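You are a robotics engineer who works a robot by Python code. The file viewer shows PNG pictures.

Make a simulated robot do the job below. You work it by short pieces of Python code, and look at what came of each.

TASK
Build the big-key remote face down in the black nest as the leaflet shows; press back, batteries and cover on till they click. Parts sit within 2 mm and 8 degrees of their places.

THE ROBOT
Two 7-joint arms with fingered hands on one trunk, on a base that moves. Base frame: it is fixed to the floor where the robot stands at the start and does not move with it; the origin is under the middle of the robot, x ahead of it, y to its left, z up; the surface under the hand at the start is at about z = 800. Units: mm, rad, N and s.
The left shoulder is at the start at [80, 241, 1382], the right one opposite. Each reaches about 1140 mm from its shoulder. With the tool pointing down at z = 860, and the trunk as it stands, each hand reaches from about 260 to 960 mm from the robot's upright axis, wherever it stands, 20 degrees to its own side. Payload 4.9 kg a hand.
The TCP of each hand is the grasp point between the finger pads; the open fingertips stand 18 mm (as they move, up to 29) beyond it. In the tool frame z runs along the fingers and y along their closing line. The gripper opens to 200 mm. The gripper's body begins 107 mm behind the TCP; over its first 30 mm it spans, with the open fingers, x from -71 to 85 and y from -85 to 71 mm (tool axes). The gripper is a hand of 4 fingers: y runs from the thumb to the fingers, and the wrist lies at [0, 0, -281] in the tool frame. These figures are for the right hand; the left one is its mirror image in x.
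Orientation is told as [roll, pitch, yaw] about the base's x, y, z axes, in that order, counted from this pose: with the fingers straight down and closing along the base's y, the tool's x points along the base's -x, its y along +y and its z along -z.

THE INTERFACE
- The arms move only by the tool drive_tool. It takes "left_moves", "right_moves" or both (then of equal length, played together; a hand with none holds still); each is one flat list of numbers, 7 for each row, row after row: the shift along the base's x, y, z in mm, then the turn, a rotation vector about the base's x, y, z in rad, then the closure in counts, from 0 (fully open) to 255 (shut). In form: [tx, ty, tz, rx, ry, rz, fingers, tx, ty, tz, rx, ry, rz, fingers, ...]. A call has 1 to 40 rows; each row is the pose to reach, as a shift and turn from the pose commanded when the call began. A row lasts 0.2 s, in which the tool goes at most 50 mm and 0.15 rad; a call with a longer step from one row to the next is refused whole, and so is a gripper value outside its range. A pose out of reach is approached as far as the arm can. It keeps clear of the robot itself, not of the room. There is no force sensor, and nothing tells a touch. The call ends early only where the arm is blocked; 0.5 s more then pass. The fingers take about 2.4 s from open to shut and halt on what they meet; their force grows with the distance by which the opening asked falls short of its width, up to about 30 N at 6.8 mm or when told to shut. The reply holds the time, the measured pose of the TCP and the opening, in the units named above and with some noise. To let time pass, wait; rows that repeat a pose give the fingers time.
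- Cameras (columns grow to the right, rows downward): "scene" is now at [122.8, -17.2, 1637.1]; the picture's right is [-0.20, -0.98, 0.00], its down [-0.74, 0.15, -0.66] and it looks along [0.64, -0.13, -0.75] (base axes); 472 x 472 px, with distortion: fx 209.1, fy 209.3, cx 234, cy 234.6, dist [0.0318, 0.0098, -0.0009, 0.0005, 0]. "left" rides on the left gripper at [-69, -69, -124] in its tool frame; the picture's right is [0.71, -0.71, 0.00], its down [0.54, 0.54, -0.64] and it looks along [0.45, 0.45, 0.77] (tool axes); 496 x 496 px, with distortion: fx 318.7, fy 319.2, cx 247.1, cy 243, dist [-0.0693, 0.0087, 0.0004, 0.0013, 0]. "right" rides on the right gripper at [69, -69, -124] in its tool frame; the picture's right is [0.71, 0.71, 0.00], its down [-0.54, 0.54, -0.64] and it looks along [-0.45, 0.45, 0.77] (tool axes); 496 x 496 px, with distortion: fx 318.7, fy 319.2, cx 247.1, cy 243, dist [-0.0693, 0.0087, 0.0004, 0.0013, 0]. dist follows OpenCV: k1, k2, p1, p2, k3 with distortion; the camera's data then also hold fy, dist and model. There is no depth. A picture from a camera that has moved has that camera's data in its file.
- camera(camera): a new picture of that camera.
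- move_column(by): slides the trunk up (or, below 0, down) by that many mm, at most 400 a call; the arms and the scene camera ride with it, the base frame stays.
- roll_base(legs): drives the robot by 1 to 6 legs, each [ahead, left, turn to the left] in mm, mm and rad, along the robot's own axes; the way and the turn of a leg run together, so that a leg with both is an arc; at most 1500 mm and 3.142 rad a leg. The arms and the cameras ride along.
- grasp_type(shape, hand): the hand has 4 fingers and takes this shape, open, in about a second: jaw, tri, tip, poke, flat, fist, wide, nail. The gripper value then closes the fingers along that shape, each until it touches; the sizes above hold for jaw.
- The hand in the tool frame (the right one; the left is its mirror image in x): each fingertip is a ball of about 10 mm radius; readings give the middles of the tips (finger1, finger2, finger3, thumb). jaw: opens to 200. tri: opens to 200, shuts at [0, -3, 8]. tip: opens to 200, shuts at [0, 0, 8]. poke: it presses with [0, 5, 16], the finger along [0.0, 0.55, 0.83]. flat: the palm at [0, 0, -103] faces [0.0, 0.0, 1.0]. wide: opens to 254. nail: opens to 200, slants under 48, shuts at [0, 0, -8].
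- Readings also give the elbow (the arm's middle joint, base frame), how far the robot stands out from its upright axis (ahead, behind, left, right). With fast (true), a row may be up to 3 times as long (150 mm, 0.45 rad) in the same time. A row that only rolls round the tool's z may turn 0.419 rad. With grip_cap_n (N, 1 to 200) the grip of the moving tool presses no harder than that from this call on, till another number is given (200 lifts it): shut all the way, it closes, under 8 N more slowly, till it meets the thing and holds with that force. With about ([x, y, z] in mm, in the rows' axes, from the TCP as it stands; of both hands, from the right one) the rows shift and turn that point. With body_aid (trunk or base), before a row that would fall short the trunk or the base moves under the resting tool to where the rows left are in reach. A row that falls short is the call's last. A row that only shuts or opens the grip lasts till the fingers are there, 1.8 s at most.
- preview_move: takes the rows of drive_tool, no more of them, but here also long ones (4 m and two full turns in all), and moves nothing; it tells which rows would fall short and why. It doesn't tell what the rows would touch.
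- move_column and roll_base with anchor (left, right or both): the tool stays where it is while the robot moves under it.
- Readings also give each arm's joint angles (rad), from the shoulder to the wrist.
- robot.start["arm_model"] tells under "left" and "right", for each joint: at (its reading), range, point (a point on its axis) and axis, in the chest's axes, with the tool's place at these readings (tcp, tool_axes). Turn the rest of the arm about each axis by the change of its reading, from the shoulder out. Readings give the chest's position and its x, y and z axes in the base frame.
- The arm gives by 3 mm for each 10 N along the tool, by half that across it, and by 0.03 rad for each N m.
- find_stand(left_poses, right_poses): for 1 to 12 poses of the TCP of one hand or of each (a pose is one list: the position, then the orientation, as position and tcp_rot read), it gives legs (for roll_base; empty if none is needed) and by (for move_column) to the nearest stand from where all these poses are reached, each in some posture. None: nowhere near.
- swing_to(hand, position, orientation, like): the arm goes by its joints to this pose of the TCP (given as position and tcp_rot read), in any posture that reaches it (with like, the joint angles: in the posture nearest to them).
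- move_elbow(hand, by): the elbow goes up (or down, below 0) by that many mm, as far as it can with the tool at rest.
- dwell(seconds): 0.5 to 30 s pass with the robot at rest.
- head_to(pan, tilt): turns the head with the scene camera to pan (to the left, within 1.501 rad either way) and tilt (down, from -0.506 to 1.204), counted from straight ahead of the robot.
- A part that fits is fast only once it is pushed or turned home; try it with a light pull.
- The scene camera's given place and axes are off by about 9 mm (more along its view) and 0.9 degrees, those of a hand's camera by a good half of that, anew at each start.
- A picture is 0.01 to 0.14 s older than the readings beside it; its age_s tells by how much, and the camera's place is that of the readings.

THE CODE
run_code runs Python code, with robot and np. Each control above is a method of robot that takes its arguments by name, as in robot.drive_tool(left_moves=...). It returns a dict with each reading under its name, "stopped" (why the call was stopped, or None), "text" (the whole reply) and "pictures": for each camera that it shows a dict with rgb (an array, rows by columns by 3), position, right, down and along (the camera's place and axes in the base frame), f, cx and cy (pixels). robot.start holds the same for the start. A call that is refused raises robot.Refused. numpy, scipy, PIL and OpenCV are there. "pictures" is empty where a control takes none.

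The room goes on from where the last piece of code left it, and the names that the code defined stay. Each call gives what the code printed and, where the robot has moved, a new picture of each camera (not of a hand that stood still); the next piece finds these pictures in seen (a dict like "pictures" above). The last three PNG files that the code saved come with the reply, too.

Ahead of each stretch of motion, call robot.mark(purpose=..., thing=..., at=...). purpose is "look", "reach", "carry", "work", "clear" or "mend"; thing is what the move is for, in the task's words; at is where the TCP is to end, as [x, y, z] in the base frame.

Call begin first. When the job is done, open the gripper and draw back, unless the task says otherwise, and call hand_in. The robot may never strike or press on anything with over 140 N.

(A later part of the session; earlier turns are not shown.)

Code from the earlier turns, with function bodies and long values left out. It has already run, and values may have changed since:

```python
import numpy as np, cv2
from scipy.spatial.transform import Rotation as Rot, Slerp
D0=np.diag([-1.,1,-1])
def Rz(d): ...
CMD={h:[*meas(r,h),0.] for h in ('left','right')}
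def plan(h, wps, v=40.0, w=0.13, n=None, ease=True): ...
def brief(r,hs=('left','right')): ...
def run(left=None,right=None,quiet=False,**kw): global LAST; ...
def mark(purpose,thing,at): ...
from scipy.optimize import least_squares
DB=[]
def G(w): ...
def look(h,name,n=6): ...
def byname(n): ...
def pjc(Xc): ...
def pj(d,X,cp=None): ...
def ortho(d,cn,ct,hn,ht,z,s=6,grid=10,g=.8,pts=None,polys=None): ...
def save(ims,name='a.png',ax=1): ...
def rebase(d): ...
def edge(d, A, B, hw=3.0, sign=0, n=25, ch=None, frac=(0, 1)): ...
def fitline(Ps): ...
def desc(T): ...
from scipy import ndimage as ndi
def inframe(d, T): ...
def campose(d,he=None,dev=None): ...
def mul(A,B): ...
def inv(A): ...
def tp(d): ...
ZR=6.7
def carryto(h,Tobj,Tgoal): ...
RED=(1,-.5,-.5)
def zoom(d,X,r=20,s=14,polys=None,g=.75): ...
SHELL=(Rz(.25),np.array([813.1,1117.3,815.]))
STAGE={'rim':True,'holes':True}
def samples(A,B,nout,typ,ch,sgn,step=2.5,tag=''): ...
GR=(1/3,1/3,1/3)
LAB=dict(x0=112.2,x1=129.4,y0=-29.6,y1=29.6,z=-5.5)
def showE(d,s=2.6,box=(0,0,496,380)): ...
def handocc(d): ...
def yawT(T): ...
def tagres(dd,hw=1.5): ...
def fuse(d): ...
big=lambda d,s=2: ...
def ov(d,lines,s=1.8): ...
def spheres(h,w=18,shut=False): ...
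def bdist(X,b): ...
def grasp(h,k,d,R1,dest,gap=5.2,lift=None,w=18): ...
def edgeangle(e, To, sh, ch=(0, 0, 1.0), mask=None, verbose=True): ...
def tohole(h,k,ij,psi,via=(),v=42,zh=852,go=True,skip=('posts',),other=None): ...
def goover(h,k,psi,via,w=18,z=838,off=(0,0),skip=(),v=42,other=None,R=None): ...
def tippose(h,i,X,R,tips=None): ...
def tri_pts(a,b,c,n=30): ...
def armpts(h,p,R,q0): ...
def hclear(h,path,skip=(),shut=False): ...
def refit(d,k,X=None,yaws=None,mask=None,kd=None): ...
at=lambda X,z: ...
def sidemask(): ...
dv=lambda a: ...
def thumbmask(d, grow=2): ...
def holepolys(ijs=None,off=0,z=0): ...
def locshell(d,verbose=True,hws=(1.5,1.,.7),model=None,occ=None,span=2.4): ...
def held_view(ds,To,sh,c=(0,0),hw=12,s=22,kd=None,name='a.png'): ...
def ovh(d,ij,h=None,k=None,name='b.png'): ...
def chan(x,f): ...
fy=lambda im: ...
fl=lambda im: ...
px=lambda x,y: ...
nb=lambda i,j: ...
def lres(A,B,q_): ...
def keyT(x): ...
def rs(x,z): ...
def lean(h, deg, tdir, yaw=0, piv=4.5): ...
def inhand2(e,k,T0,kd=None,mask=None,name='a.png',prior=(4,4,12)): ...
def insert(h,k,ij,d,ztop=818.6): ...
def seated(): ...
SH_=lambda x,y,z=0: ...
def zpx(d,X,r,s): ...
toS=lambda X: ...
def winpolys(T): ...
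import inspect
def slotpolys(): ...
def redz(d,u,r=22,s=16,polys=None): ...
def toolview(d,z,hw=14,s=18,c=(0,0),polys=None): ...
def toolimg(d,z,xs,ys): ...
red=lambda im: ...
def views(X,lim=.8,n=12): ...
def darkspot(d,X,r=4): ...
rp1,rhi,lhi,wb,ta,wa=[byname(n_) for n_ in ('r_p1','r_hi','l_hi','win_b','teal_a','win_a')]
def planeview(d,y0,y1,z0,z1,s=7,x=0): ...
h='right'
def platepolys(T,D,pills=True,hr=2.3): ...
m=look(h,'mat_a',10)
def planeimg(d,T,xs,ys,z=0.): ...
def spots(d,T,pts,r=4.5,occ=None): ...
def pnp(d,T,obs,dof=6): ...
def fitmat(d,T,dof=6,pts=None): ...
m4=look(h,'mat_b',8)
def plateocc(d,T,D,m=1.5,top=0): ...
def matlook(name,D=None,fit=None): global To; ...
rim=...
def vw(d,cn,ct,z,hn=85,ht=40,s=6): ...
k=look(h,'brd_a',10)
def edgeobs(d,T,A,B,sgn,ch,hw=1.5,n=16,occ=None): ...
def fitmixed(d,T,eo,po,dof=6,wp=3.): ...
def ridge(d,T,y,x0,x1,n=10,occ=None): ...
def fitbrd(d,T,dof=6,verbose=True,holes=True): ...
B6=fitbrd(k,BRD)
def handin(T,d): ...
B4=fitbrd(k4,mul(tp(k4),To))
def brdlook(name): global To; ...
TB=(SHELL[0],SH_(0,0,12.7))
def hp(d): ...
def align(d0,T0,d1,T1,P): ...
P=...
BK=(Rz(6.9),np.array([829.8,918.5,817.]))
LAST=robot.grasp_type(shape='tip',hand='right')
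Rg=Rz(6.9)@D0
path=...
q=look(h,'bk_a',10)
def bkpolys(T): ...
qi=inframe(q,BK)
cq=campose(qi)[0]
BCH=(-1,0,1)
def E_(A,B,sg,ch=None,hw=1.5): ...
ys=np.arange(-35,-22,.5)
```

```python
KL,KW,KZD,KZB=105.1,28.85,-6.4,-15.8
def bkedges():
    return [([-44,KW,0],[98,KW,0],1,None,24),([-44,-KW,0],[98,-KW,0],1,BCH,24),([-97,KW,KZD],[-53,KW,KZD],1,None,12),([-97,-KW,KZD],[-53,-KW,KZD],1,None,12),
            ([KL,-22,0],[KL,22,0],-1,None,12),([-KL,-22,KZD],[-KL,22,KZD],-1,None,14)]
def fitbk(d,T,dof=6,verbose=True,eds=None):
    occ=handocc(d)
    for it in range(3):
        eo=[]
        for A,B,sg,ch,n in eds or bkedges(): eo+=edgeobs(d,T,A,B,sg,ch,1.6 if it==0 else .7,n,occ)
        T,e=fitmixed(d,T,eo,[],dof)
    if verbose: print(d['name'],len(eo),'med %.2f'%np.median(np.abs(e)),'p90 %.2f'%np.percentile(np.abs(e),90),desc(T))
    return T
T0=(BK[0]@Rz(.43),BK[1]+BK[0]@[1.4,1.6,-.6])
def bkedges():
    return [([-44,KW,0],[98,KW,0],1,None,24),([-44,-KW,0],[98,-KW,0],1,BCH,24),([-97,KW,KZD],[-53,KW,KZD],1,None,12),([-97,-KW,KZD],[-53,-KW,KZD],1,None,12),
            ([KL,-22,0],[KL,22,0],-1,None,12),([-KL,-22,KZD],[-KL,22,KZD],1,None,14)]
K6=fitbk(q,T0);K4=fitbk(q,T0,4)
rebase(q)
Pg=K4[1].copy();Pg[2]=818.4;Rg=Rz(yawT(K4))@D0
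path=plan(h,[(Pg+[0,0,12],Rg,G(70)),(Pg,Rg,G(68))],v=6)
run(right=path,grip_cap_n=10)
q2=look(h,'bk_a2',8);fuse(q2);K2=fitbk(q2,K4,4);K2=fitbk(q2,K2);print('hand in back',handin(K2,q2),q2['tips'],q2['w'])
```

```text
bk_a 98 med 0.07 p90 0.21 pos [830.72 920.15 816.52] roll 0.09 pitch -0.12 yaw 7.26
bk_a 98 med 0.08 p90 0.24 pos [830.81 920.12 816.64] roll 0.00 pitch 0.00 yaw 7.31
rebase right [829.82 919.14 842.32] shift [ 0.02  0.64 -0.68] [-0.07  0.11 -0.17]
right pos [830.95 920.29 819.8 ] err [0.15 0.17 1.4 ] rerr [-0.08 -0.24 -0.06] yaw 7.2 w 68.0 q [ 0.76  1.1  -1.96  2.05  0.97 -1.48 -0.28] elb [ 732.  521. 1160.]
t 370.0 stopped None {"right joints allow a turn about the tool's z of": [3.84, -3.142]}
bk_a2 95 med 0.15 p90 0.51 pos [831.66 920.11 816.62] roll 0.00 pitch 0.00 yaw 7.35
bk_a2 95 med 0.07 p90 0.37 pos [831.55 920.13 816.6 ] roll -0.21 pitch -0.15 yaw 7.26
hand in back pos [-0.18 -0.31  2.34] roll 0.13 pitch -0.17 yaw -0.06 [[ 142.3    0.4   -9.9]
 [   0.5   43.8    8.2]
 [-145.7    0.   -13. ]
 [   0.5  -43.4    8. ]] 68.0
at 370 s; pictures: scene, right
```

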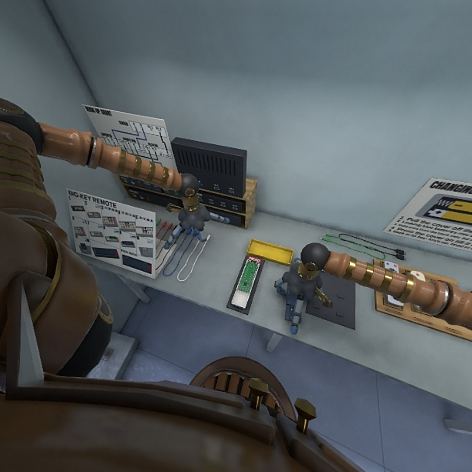

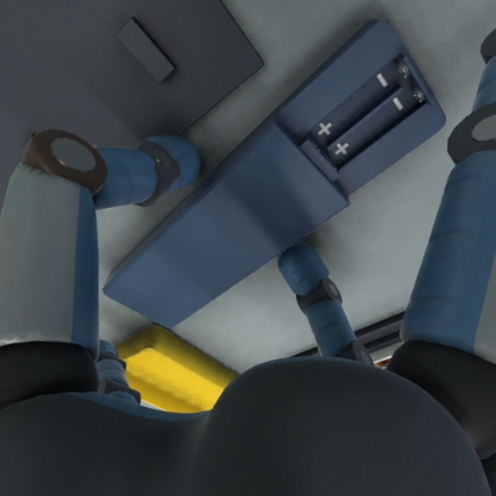

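```python
p0,R0=CMD[h][0].copy(),CMD[h][1];gk=G(50)
run(right=[(p0+[0,0,-.3],R0,gk)]*3,grip_cap_n=5)
q3=look(h,'bk_g',8);fuse(q3);K3=fitbk(q3,K2);print('hand in back',handin(K3,q3),q3['tips'],q3['w'])
```

```text
right pos [830.75 920.38 819.6 ] err [-0.06  0.26  1.5 ] rerr [-0.08 -0.24 -0.06] yaw 7.2 w 54.3 q [ 0.76  1.1  -1.96  2.05  0.97 -1.48 -0.28] elb [ 732.  521. 1160.]
t 371.5 stopped None {"right joints allow a turn about the tool's z of": [3.84, -3.142]}
bk_g 91 med 0.11 p90 0.49 pos [831.57 920.2  816.75] roll -0.32 pitch -0.18 yaw 7.29
hand in back pos [-0.39 -0.3   1.98] roll 0.23 pitch -0.15 yaw -0.08 [[ 129.8    0.1    0.3]
 [   0.1   36.2    8.4]
 [-128.8    0.2    1.4]
 [   0.1  -36.7    8.2]] 54.3
at 372 s; pictures: scene, right
```

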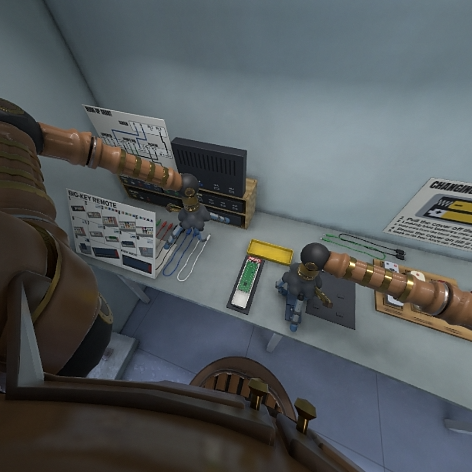

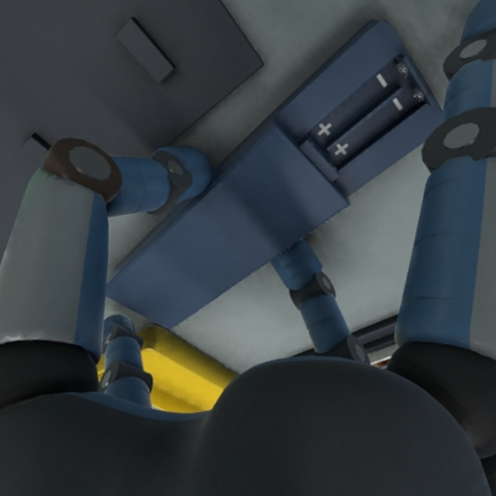

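```python
p0,R0=CMD[h][0].copy(),CMD[h][1];To=mul(inv(tp(q3)),K3)
mark('carry','back',SH_(-1.5,0,24.5))
run(right=[(p0+[0,0,dz],R0,gk) for dz in (2,7,15,25,36,44)],grip_cap_n=5)
q4=look(h,'bk_b',8);fuse(q4);K_=fitbk(q4,mul(tp(q4),To));To=mul(inv(tp(q4)),K_);print('hand in back',handin(K_,q4),q4['tips'],q4['w'])
def bkl(T):
    L=[(A,B) for A,B,*_ in bkedges()]+[([-100,-KW,KZB],[100,-KW,KZB])]
    return [np.array(l,float)@T[0].T+T[1] for l in L]
save([ov(q4,bkl(K_),2)],'a.png')
```

```text
right pos [829.93 920.74 863.6 ] err [-0.88  0.62  1.5 ] rerr [ 0.   -0.46 -0.18] yaw 7.1 w 54.3 q [ 0.75  1.15 -1.9   2.12  1.03 -1.54 -0.25] elb [ 739.  513. 1178.]
t 373.3 stopped None {"right joints allow a turn about the tool's z of": [3.665, -2.967]}
bk_b 89 med 0.13 p90 0.56 pos [830.64 921.   860.73] roll -0.22 pitch -1.61 yaw 7.19
hand in back pos [-0.24 -0.47  2.31] roll 0.16 pitch 1.21 yaw 0.03 [[ 128.1   -0.6    1.6]
 [   0.1   36.2    8.4]
 [-126.    -0.3    0.7]
 [   0.1  -36.7    8.2]] 54.3
at 373 s; pictures: scene, right, a.png
```

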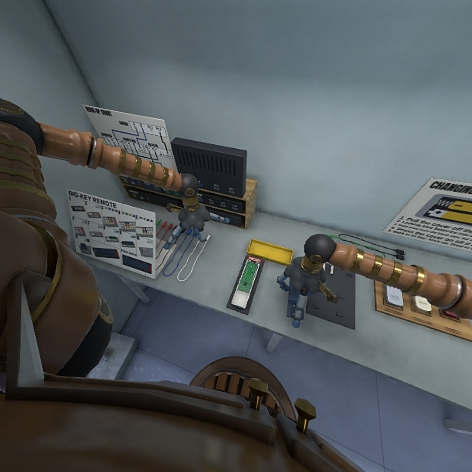

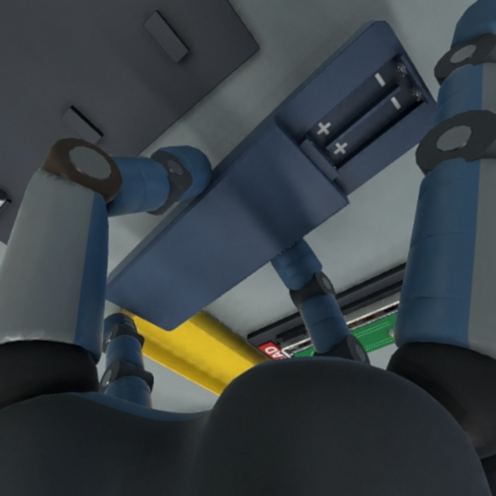

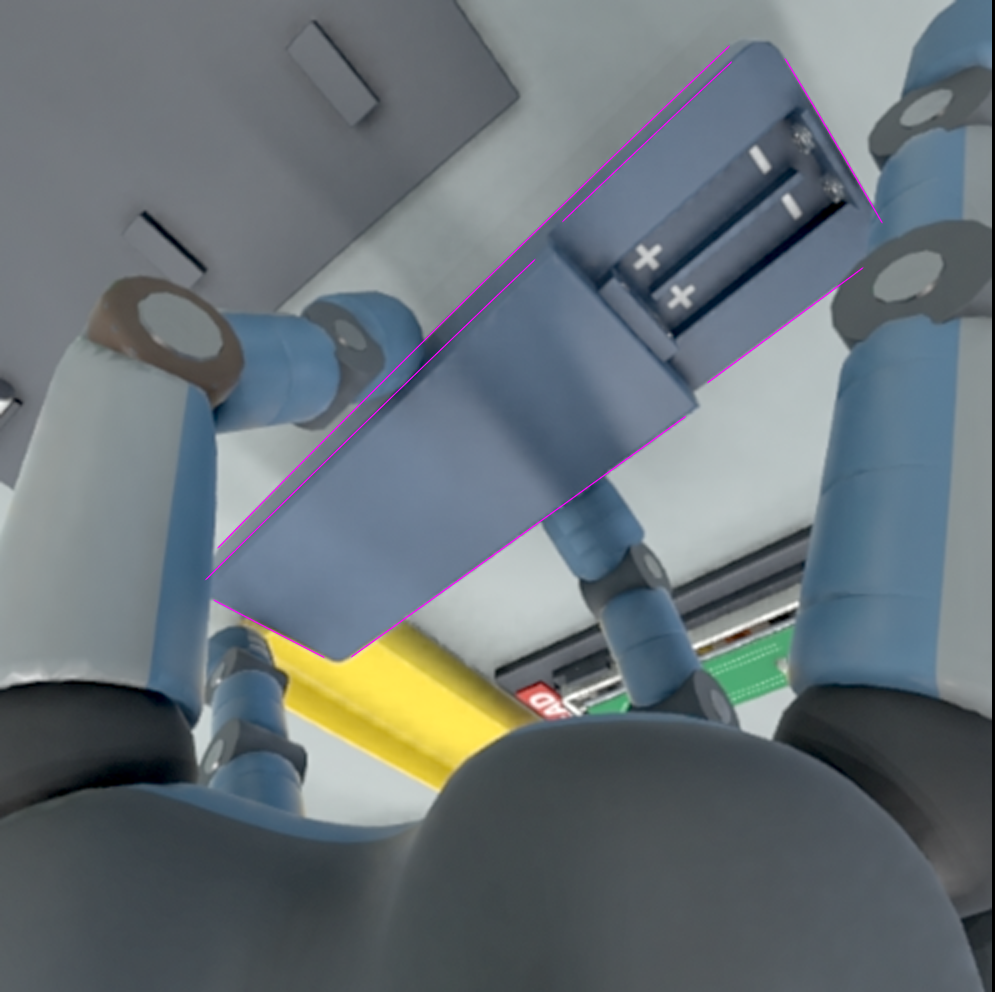

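```python
print({k_:(len(v) if hasattr(v,'__len__') else v) for k_,v in STAGE.items()})
vv=views(SH_(-60,-35,0),1.0,14)
save([ortho(inframe(byname(n_),SHELL),0,0,135,55,4.5,4.4,10,g=.5) for n_ in ('brd_f','mat_f','win_i')],'a.png')
L_=look('left','l_bk',8);save([big(L_,2)],'b.png')
```

```text
{'rim': True, 'holes': True}
[('purple_d', 139, [-9.0, -20.0, 137.0]), ('pink_d', 141, [-30.0, -29.0, 135.0]), ('purple_c', 142, [-10.0, -23.0, 140.0]), ('pink_c', 146, [-28.0, -29.0, 141.0]), ('orange_d', 147, [20.0, -53.0, 135.0]), ('mat_e', 151, [27.0, -37.0, 144.0]), ('brd_d', 151, [20.0, -34.0, 146.0]), ('orange_c', 156, [25.0, -59.0, 142.0]), ('mat_d', 156, [27.0, -37.0, 149.0]), ('brd_c', 161, [21.0, -33.0, 156.0]), ('mat_c', 163, [27.0, -37.0, 156.0]), ('purple_e', 165, [-9.0, -20.0, 164.0]), ('blue2_d', 165, [86.0, -46.0, 133.0]), ('pink_e', 166, [-29.0, -29.0, 161.0])]
at 373 s; pictures: a.png, b.png
```

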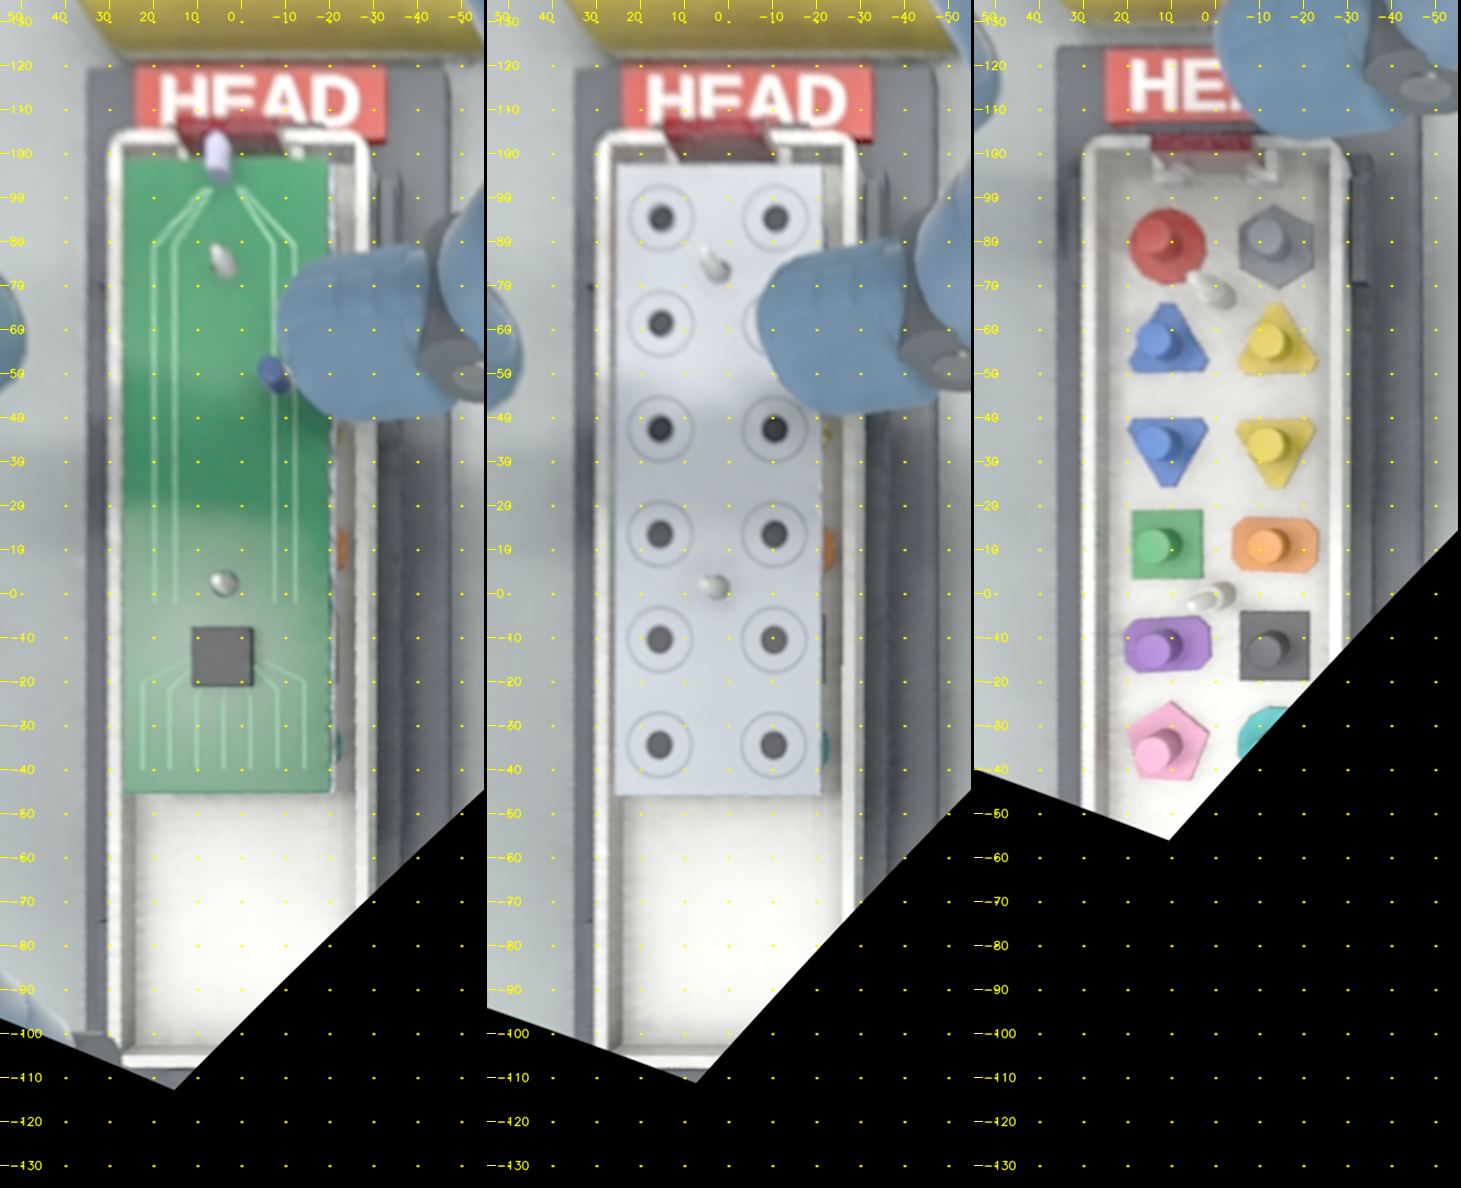

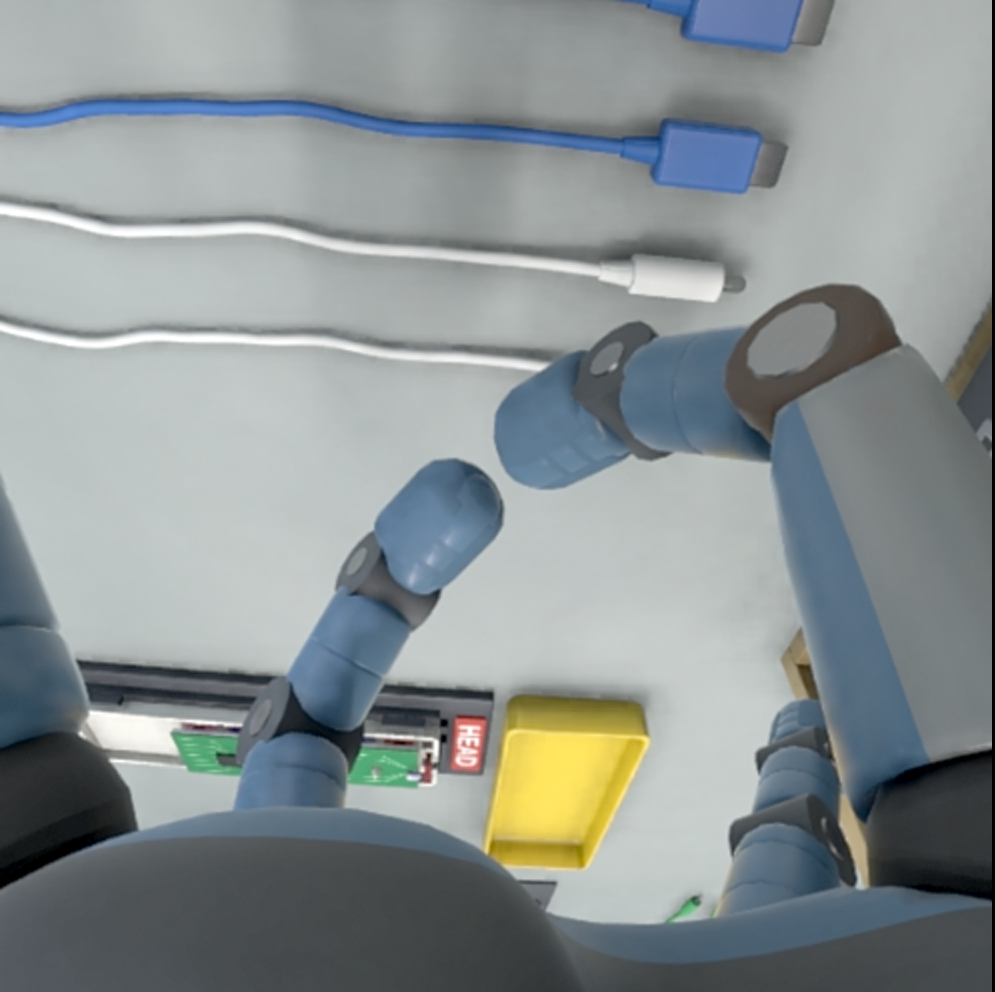

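```python
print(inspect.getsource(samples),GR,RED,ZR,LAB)
for n_ in ('pink_e','purple_e','teal_e','black_e'):
    x=byname(n_);print(n_,campose(inframe(x,SHELL))[0],'E' in x and len(x['E']))
save([ortho(inframe(byname(n_),SHELL),-60,0,85,62,-6.5,6,10,g=.5) for n_ in ('pink_e','purple_e')],'a.png')
save([ortho(inframe(byname(n_),SHELL),-60,0,85,62,-6.5,6,10,g=.5) for n_ in ('teal_e','black_e')],'b.png')
```

```text
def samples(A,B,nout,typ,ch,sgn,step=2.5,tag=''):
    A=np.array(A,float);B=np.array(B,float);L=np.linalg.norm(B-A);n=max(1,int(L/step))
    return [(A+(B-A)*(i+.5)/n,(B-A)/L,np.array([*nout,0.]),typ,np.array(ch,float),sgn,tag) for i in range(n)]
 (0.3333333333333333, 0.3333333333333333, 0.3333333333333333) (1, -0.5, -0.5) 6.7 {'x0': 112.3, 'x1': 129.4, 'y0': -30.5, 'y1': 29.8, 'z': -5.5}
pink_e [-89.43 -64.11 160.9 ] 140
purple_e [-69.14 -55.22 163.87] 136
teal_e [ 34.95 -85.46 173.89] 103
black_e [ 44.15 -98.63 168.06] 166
at 373 s; pictures: a.png, b.png
```

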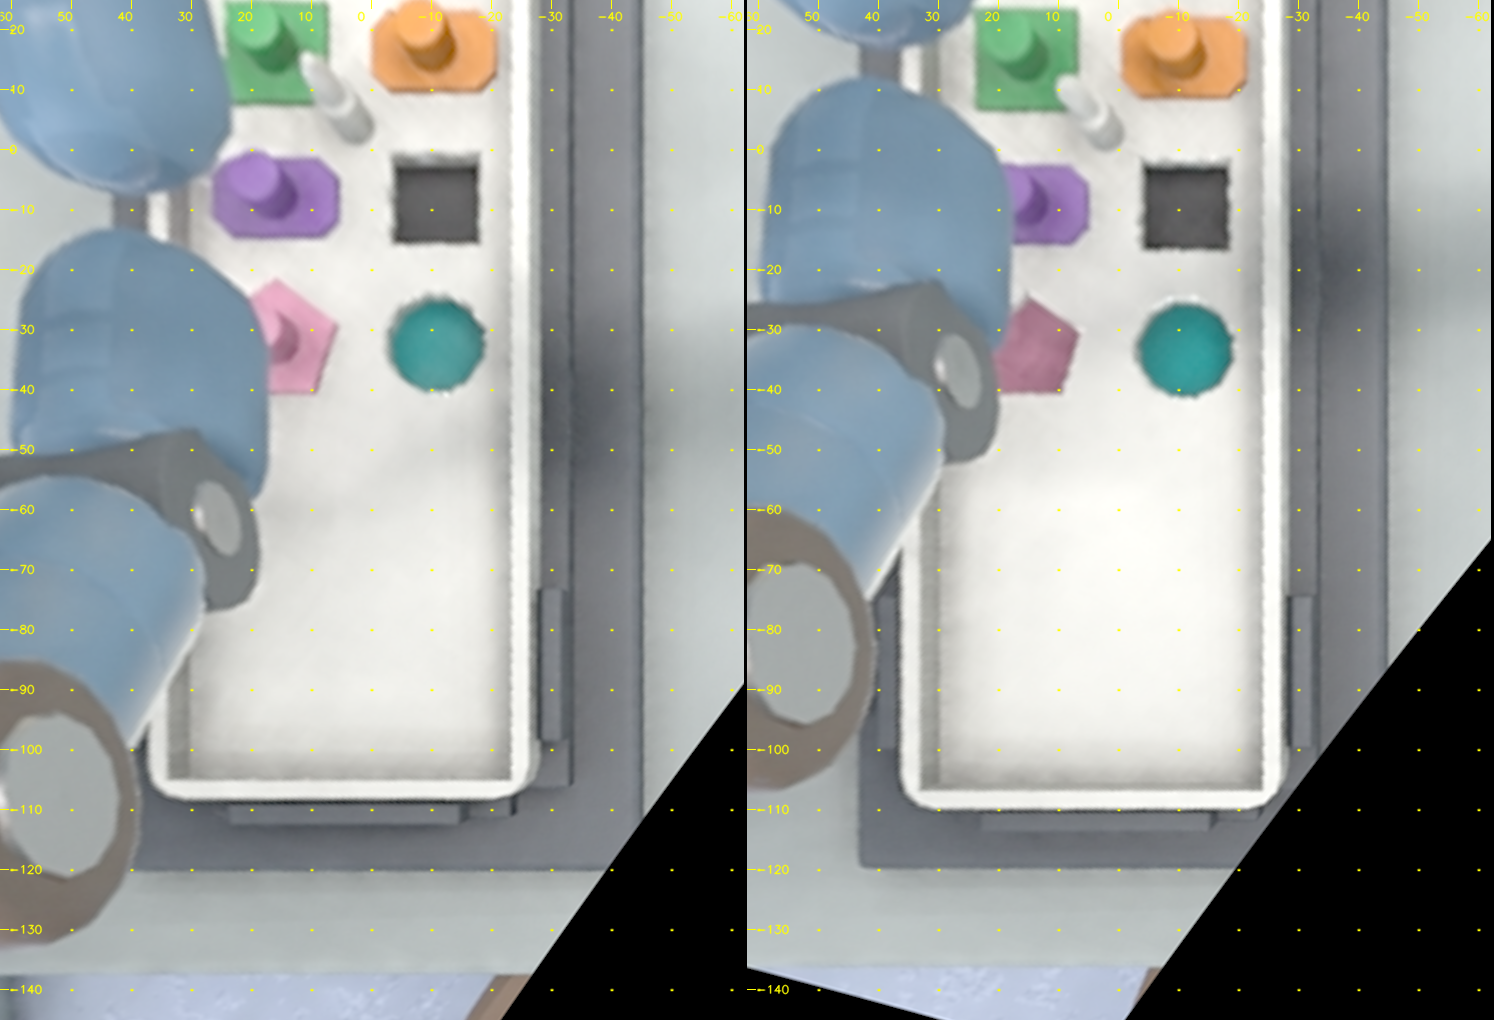

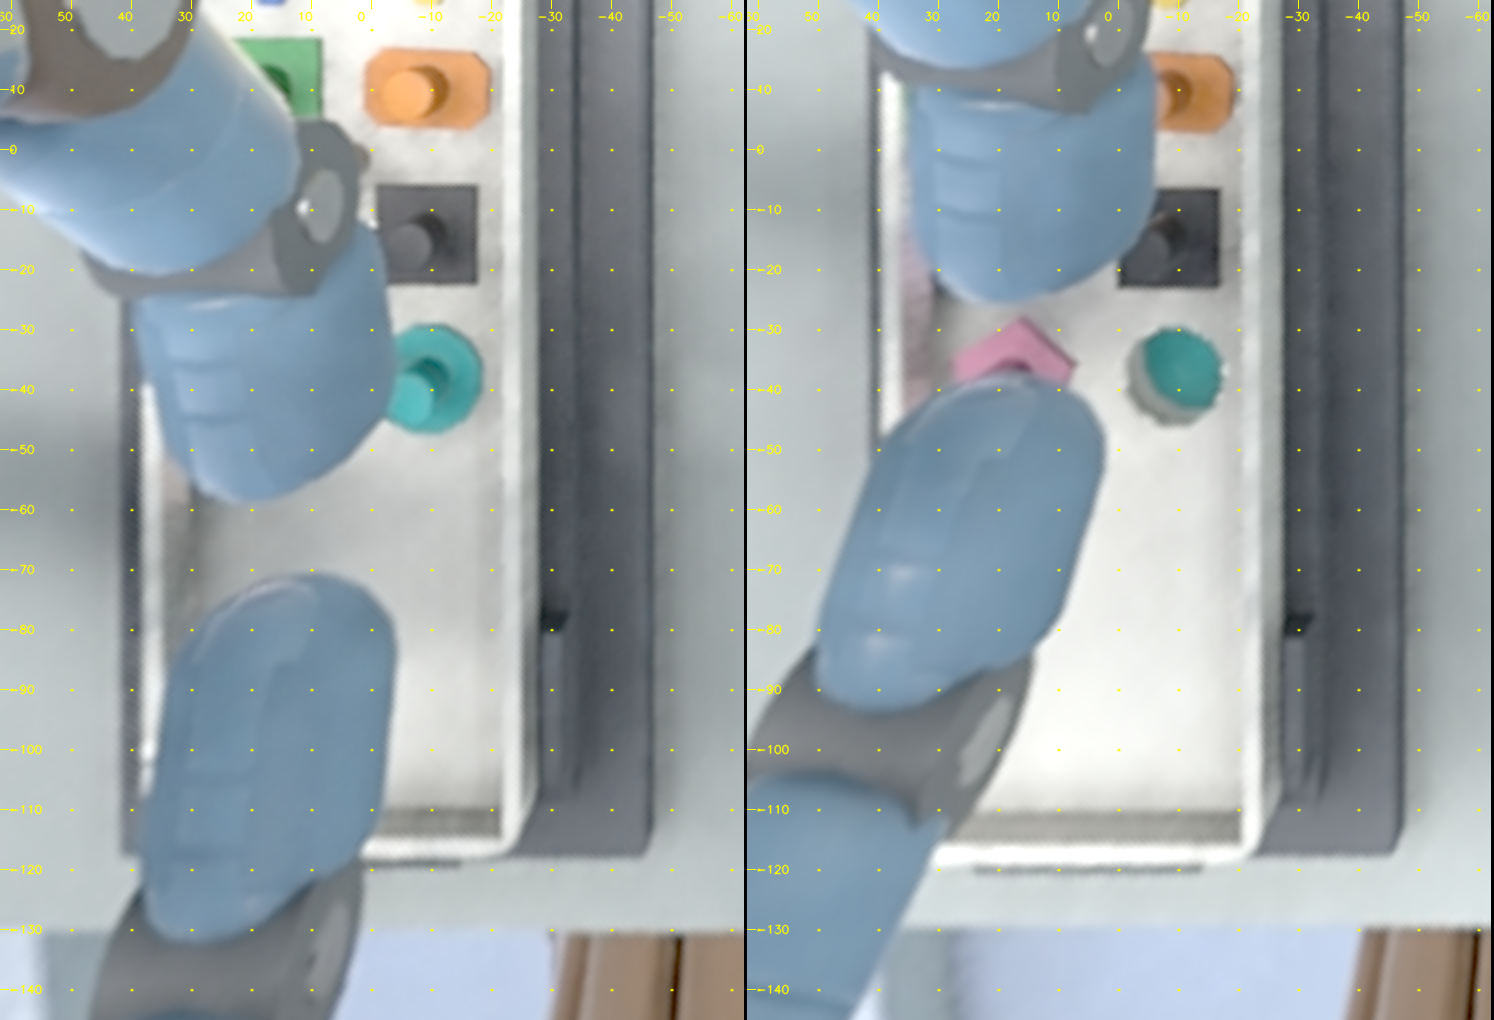

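```python
LOC=[x for x in DB if x['h']=='right' and 'E' in x and len(x['E'])>70 and x['name'][:3] not in('bk_',)]
print(len(LOC))
def learnline(ds,A,B,sg,ch=None,hw=2.,T=None,fixz=False,occs=None,side=0):
    T=T or SHELL;A=np.array(A,float);B=np.array(B,float);e=(B-A)/np.linalg.norm(B-A);nr=np.array([-e[1],e[0],0]);x=np.zeros(3)
    mk=lambda x:(A+nr*x[0]+[0,0,x[2]],B+nr*x[1]+[0,0,x[2]])
    for it in range(3):
        a_,b_=mk(x);C=[];V=[];ID=[]
        for i,d in enumerate(ds):
            di=inframe(d,T);c_,Rr=campose(di)
            if side and side*((c_-A)@nr)<3: continue
            Xc=(np.linspace(a_,b_,20)-c_)@Rr
            if Xc[:,2].min()<30: continue
            ok=np.abs(Xc[:,:2]/Xc[:,2:]).max(1)<.8
            if ok.sum()<4: continue
            P=edge(di,a_,b_,hw if it==0 else .9,sg,20,ch);U=pj(di,P);ok&=(U.min(1)>4)&(U.max(1)<491)
            oc=d.setdefault('occ_',handocc(d));ok&=oc[np.clip(U[:,1],0,495).astype(int),np.clip(U[:,0],0,495).astype(int)]==0
            for P_ in P[ok]: C.append(c_);V.append((P_-c_)/np.linalg.norm(P_-c_));ID.append(i)
        C=np.array(C);V=np.array(V)
        def f(x):
            a_,b_=mk(x);nn=np.cross(a_-C,b_-C);nn/=np.linalg.norm(nn,axis=1,keepdims=True);return np.r_[(nn*V).sum(1)*319,x[2]*(100 if fixz else .05)]
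        s=least_squares(f,x,loss='cauchy',f_scale=.25);x=s.x
    a_,b_=mk(x);print(a_.round(2),b_.round(2),'views',len(set(ID)),'n',len(C),'med %.2f'%np.median(np.abs(s.fun)));return a_,b_
NL={}
NL['tail']=learnline(LOC,[-120.7,-40,-10],[-120.7,40,-10],1)
NL['nbot']=learnline(LOC,[-115,-44.3,-15.5],[125,-44.3,-15.5],-1,side=-1)
NL['ftop']=learnline(LOC,[-115,44,-10],[125,44,-10],1,side=-1,hw=3)
NL['head']=learnline(LOC,[130.5,-40,-10],[130.5,40,-10],-1,side=1,hw=2)
NL['table']=learnline(LOC,[-139,-60,-15.5],[-139,60,-15.5],0,ch=BCH,hw=2.5)
```

```text
53
[-120.48  -40.     -9.09] [-120.46   40.     -9.09] views 29 n 345 med 0.30
[-115.    -45.36  -14.87] [125.   -45.05 -14.87] views 37 n 477 med 0.32
[-115.     45.85  -11.23] [125.    45.77 -11.23] views 53 n 536 med 0.27
[130.82 -40.   -10.7 ] [129.7  40.  -10.7] views 24 n 309 med 0.47
[-139.62  -60.    -16.36] [-139.21   60.    -16.36] views 29 n 319 med 0.27
at 373 s; pictures: none, as the robot has not moved
```

```python
SIM=[byname(n_) for n_ in ('pink_c','pink_d','pink_e','purple_c','purple_d','purple_e')]
NL['tail']=learnline(SIM,*NL['tail'],1,fixz=True,hw=1.2)
NL['nbot']=learnline(SIM+[byname('brd_f'),byname('mat_f')],*NL['nbot'],-1,fixz=True,hw=1.2)
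NL['table']=learnline(SIM,*NL['table'],0,ch=BCH,hw=1.5,fixz=True)
# plate is darker than the bench
STAGE['extra']=samples(*NL['tail'],(-1,0),'flat',GR,-1,2.5,'ptail')+samples(*NL['nbot'],(0,-1),'bot',GR,-1,4,'pnbot')+samples(*NL['ftop'],(0,1),'top',GR,-1,5,'pftop')
for x in SIM[2:3]+SIM[5:]: tagres(x)
def bkocc(d,T,m=1.):
    o=handocc(d)
    for (xa,xb,zt) in ((-48,KL,0),(-KL,-48,KZD+1)):
        P=np.array([[x,y,z] for x in (xa-m,xb+m) for y in (-KW-m,KW+m) for z in (zt,KZB)])
        Q=np.vstack([np.linspace(P[i],P[j],12) for i in range(8) for j in range(i)])@T[0].T+T[1]
        c_,Rr=campose(d);Xc=(Q-c_)@Rr;Xc=Xc[(Xc[:,2]>20)&(np.abs(Xc[:,:2]/Xc[:,2:]).max(1)<1.4)]
        cv2.fillConvexPoly(o,cv2.convexHull(np.round(pjc(Xc)).astype(np.int32)),1)
    return o
rebase(q4)
ZK=6.7+15.8
Tg=(SHELL[0],SH_(-1.2,0,ZK+16));p,R=carryto(h,K_,Tg);print(p)
path=plan(h,[([826,980,869],None,gk),(p+[0,-18,8],R,gk),(p,R,gk)],v=28)
print(len(path))
run(right=path,grip_cap_n=5)
def bklook(name,n=10):
    global To
    d=look(h,name,n);fuse(d)
    T=fitbk(d,mul(tp(d),To));To=mul(inv(tp(d)),T)
    locshell(d,occ=bkocc(d,T));T=mul(tp(d),To);Ts=mul(inv(SHELL),T)
    print('in shell frame',desc(Ts),'\n foot: tail',(Ts[1]+Ts[0]@[-KL,0,KZB]).round(2),'head',(Ts[1]+Ts[0]@[KL,0,KZB]).round(2));print('hand in back',handin(T,d),d['w'])
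    return d,T
d,T=bklook('bk_c')
save([showE(d,2.4)],'a.png')
save([ov(d,bkl(T)+rim,2)],'b.png')
```

```text
[-120.72  -40.     -9.09] [-120.7    40.     -9.09] views 6 n 86 med 0.08
[-115.    -44.42  -14.87] [125.   -44.5  -14.87] views 8 n 123 med 0.04
[-140.13  -60.    -16.36] [-140.05   60.    -16.36] views 4 n 48 med 0.08
    {'bot-1': (9, -0.07), 'heado': (12, 0.0), 'pftop': (5, 0.49), 'pnbot': (39, 1.43), 'ptail': (23, 0.03), 'rimi-1': (49, -0.04), 'rimo1': (8, -0.11), 'tailo': (14, -0.0), 'x1': (14, 1.09), 'y0': (7, -0.71), 'y1': (6, 0.5)}
    {'bot-1': (33, -1.33), 'heado': (12, -0.02), 'pnbot': (52, 0.81), 'ptail': (22, -0.08), 'rimi-1': (49, -0.02), 'rimo1': (2, -0.17), 'tailo': (18, -0.01), 'x0': (2, -1.35), 'x1': (20, 0.99), 'y0': (7, -0.71), 'y1': (7, 0.47)}
rebase right [830.4  920.51 863.04] shift [-0.41  0.39  0.94] [-0.01 -0.41 -0.09]
[ 811.66 1116.82  855.81]
9
right pos [ 810.93 1115.11  855.7 ] err [-0.74 -1.72 -0.11] rerr [0.18 0.22 0.2 ] yaw 0.5 w 54.3 q [ 0.27  1.04 -1.7   1.86  1.04 -1.6   0.04] elb [ 793.  698. 1145.]
t 376.3 stopped None {"right joints allow a turn about the tool's z of": [3.316, -3.142]}
bk_c 87 med 0.16 p90 0.96 pos [ 810.67 1116.07  852.7 ] roll 0.11 pitch -0.54 yaw 0.28
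bk_c edges 44 good 42 med px 0.09 corr [-0.29  2.88 -0.32  0.04  0.01 -0.01]
in shell frame pos [-2.71  1.66 37.38] roll 0.16 pitch -0.53 yaw 0.02 
 foot: tail [-107.66    1.67   20.6 ] head [102.53   1.74  22.56]
hand in back pos [ 0.95 -0.25  1.87] roll 0.21 pitch 1.94 yaw 0.12 54.3
at 376 s; pictures: scene, right, a.png, b.png
```

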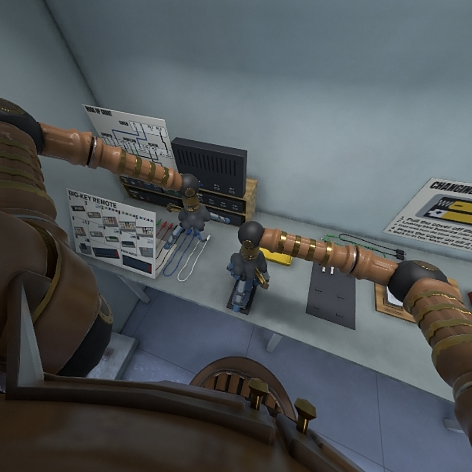

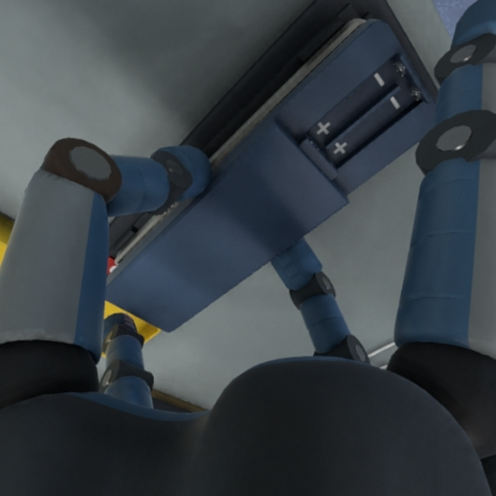

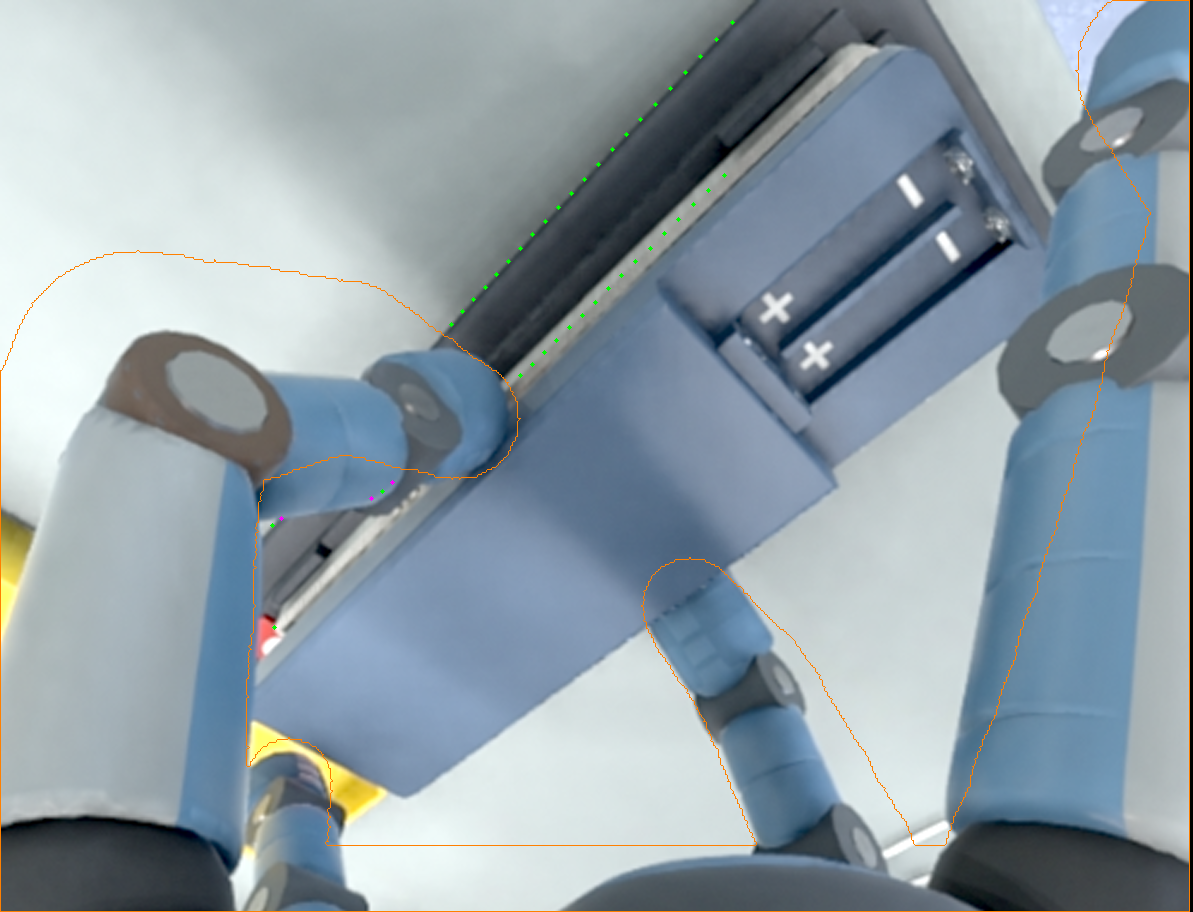

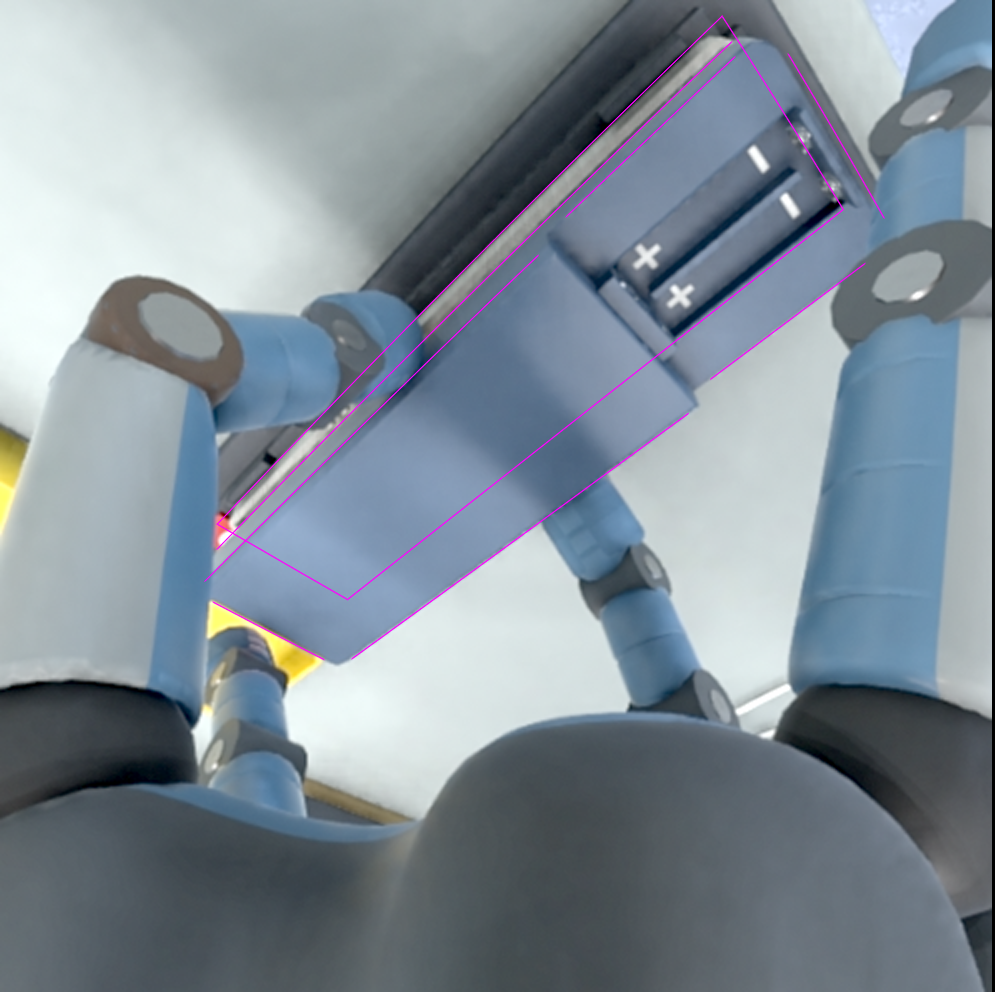

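```python
STAGE['extra']=samples(*NL['tail'],(-1,0),'flat',GR,-1,2.5,'ptail')+samples(*NL['nbot'],(0,-1),'flat',GR,-1,4,'pnbot')+samples(*NL['ftop'],(0,1),'top',GR,-1,5,'pftop')
for x in SIM[2:3]+SIM[5:]+[byname('brd_f')]: tagres(x)
# bright marks on the bay floor
def bright(d,T,P,r=4.3):
    o=np.arange(-r,r+.01,.15);c=np.array(P[:2],float)
    for it in range(3):
        im,uv=planeimg(d,T,c[0]+o[:,None],c[1]+o[None,:],P[2]);gI=im[...,0];bg=np.percentile(gI,45);fg=np.percentile(gI,97)
        w=np.clip((gI-bg)/(fg-bg)*2.5-.75,0,1);c=c+[(w*o[:,None]).sum()/w.sum(),(w*o[None,:]).sum()/w.sum()]
    return c,pj(d,np.r_[c,P[2]]@T[0].T+T[1])
for x,T in ((q,K6),(q2,K2),(q3,K3),(q4,K_)):
    print(x['name'],[bright(x,T,(a_,b_,-11.3))[0].round(2) for a_ in (-61.5,-92) for b_ in (6.9,-6.9)],campose(inframe(x,T))[0])
```

```text
{'bot-1': (9, -0.07), 'heado': (12, 0.0), 'pftop': (5, 0.49), 'pnbot': (58, -0.04), 'ptail': (23, 0.03), 'rimi-1': (49, -0.04), 'rimo1': (8, -0.11), 'tailo': (14, -0.0), 'x1': (14, 1.09), 'y0': (7, -0.71), 'y1': (6, 0.5)}
    {'bot-1': (33, -1.33), 'heado': (12, -0.02), 'pnbot': (52, 0.02), 'ptail': (22, -0.08), 'rimi-1': (49, -0.02), 'rimo1': (2, -0.17), 'tailo': (18, -0.01), 'x0': (2, -1.35), 'x1': (20, 0.99), 'y0': (7, -0.71), 'y1': (7, 0.47)}
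    {'bot-1': (27, -0.03), 'heado': (11, -0.13), 'pftop': (46, -0.41), 'pnbot': (26, 0.81), 'rimi-1': (29, 0.03), 'rimo1': (49, -0.07), 'tailo': (2, 0.09), 'x0': (15, -0.99), 'x1': (21, 0.12), 'y0': (7, 0.05), 'y1': (7, -0.2)}
bk_a [array([-61.23,   6.85]), array([-61.25,  -6.96]), array([-92.11,   6.72]), array([-92.1 ,  -7.03])] [-73.96 -70.25 160.41]
bk_a2 [array([-61.28,   6.87]), array([-61.28,  -6.9 ]), array([-92.16,   6.73]), array([-92.15,  -7.04])] [-73.58 -70.97 136.06]
bk_g [array([-61.29,   6.83]), array([-61.3 ,  -6.95]), array([-92.16,   6.65]), array([-92.16,  -7.02])] [-73.75 -71.18 135.61]
bk_b [array([-61.33,   6.74]), array([-61.36,  -7.06]), array([-92.29,   6.52]), array([-92.26,  -7.18])] [-70.27 -71.32 137.73]
at 376 s; pictures: none, as the robot has not moved
```

```python
MARKS=[np.array(p) for p in ((-61.26,6.86,-11.3),(-61.26,-6.93,-11.3),(-92.13,6.72,-11.3),(-92.13,-7.03,-11.3))]
def bkedges():
    return [([-44,KW,0],[98,KW,0],1,None,24),([-97,KW,KZD],[-53,KW,KZD],1,None,12),([-97,-KW,KZD],[-53,-KW,KZD],1,None,12),([KL,-15,0],[KL,22,0],1,BCH,12)]
def fitbk(d,T,dof=6,verbose=True,eds=None):
    occ=handocc(d)
    for it in range(3):
        eo=[]
        for A,B,sg,ch,n in eds or bkedges(): eo+=edgeobs(d,T,A,B,sg,ch,1.6 if it==0 else .7,n,occ)
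        po=[(P,bright(d,T,P)[1]) for P in MARKS]
        T,e=fitmixed(d,T,eo,po,dof,4.)
    if verbose: print(d['name'],len(eo),'med %.2f'%np.median(np.abs(e)),'p90 %.2f'%np.percentile(np.abs(e),90),desc(T))
    return T
for x,T in ((q,K6),(q3,K3),(q4,K_)): T_=fitbk(x,T);print('   ',handin(T_,x))
To=mul(inv(tp(q4)),T_)
d=byname('bk_c');fuse(d)
def bkredo(d):
    global To
    fuse(d);T=fitbk(d,mul(tp(d),To));To=mul(inv(tp(d)),T)
    locshell(d,occ=bkocc(d,T));T=mul(tp(d),To);Ts=mul(inv(SHELL),T)
    print('in shell frame',desc(Ts),'\n foot: tail',(Ts[1]+Ts[0]@[-KL,0,KZB]).round(2),'head',(Ts[1]+Ts[0]@[KL,0,KZB]).round(2));print('hand in back',handin(T,d),d['w'])
    return d,T
bklook=lambda name,n=10: bkredo(look(h,name,n))
d,T=bkredo(d)
save([showE(d,2.4)],'a.png')
save([ov(d,bkl(T)+rim,2)],'b.png')
L1=look('left','l_bk_c',12)
save([zoom(x,SH_(95,29,15),30,12) for x in (L_,L1)],'c.png')
```

```text
bk_a 60 med 0.11 p90 0.24 pos [830.74 920.14 816.49] roll 0.18 pitch -0.13 yaw 7.25
    pos [-0.98 -0.8  25.84] roll -0.24 pitch 0.24 yaw -0.52
bk_g 56 med 0.09 p90 0.38 pos [831.53 920.16 816.76] roll -0.26 pitch -0.24 yaw 7.25
    pos [-0.34 -0.26  1.98] roll 0.17 pitch -0.09 yaw -0.04
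bk_b 53 med 0.19 p90 0.73 pos [830.54 920.86 860.94] roll -0.37 pitch -1.63 yaw 7.22
    pos [-0.13 -0.35  2.1 ] roll 0.31 pitch 1.23 yaw -0.00
bk_c 52 med 0.12 p90 0.46 pos [ 811.77 1116.18  852.67] roll -0.15 pitch -0.29 yaw 0.43
bk_c edges 63 good 49 med px 0.09 corr [-0.43  0.99 -0.49  0.05  0.01  0.  ]
in shell frame pos [-1.76 -0.12 37.18] roll -0.10 pitch -0.28 yaw 0.18 
 foot: tail [-106.78   -0.48   20.87] head [103.41   0.18  21.89]
hand in back pos [-0.16 -0.36  1.91] roll 0.48 pitch 1.69 yaw -0.01 54.3
at 376 s; pictures: a.png, b.png, c.png
```

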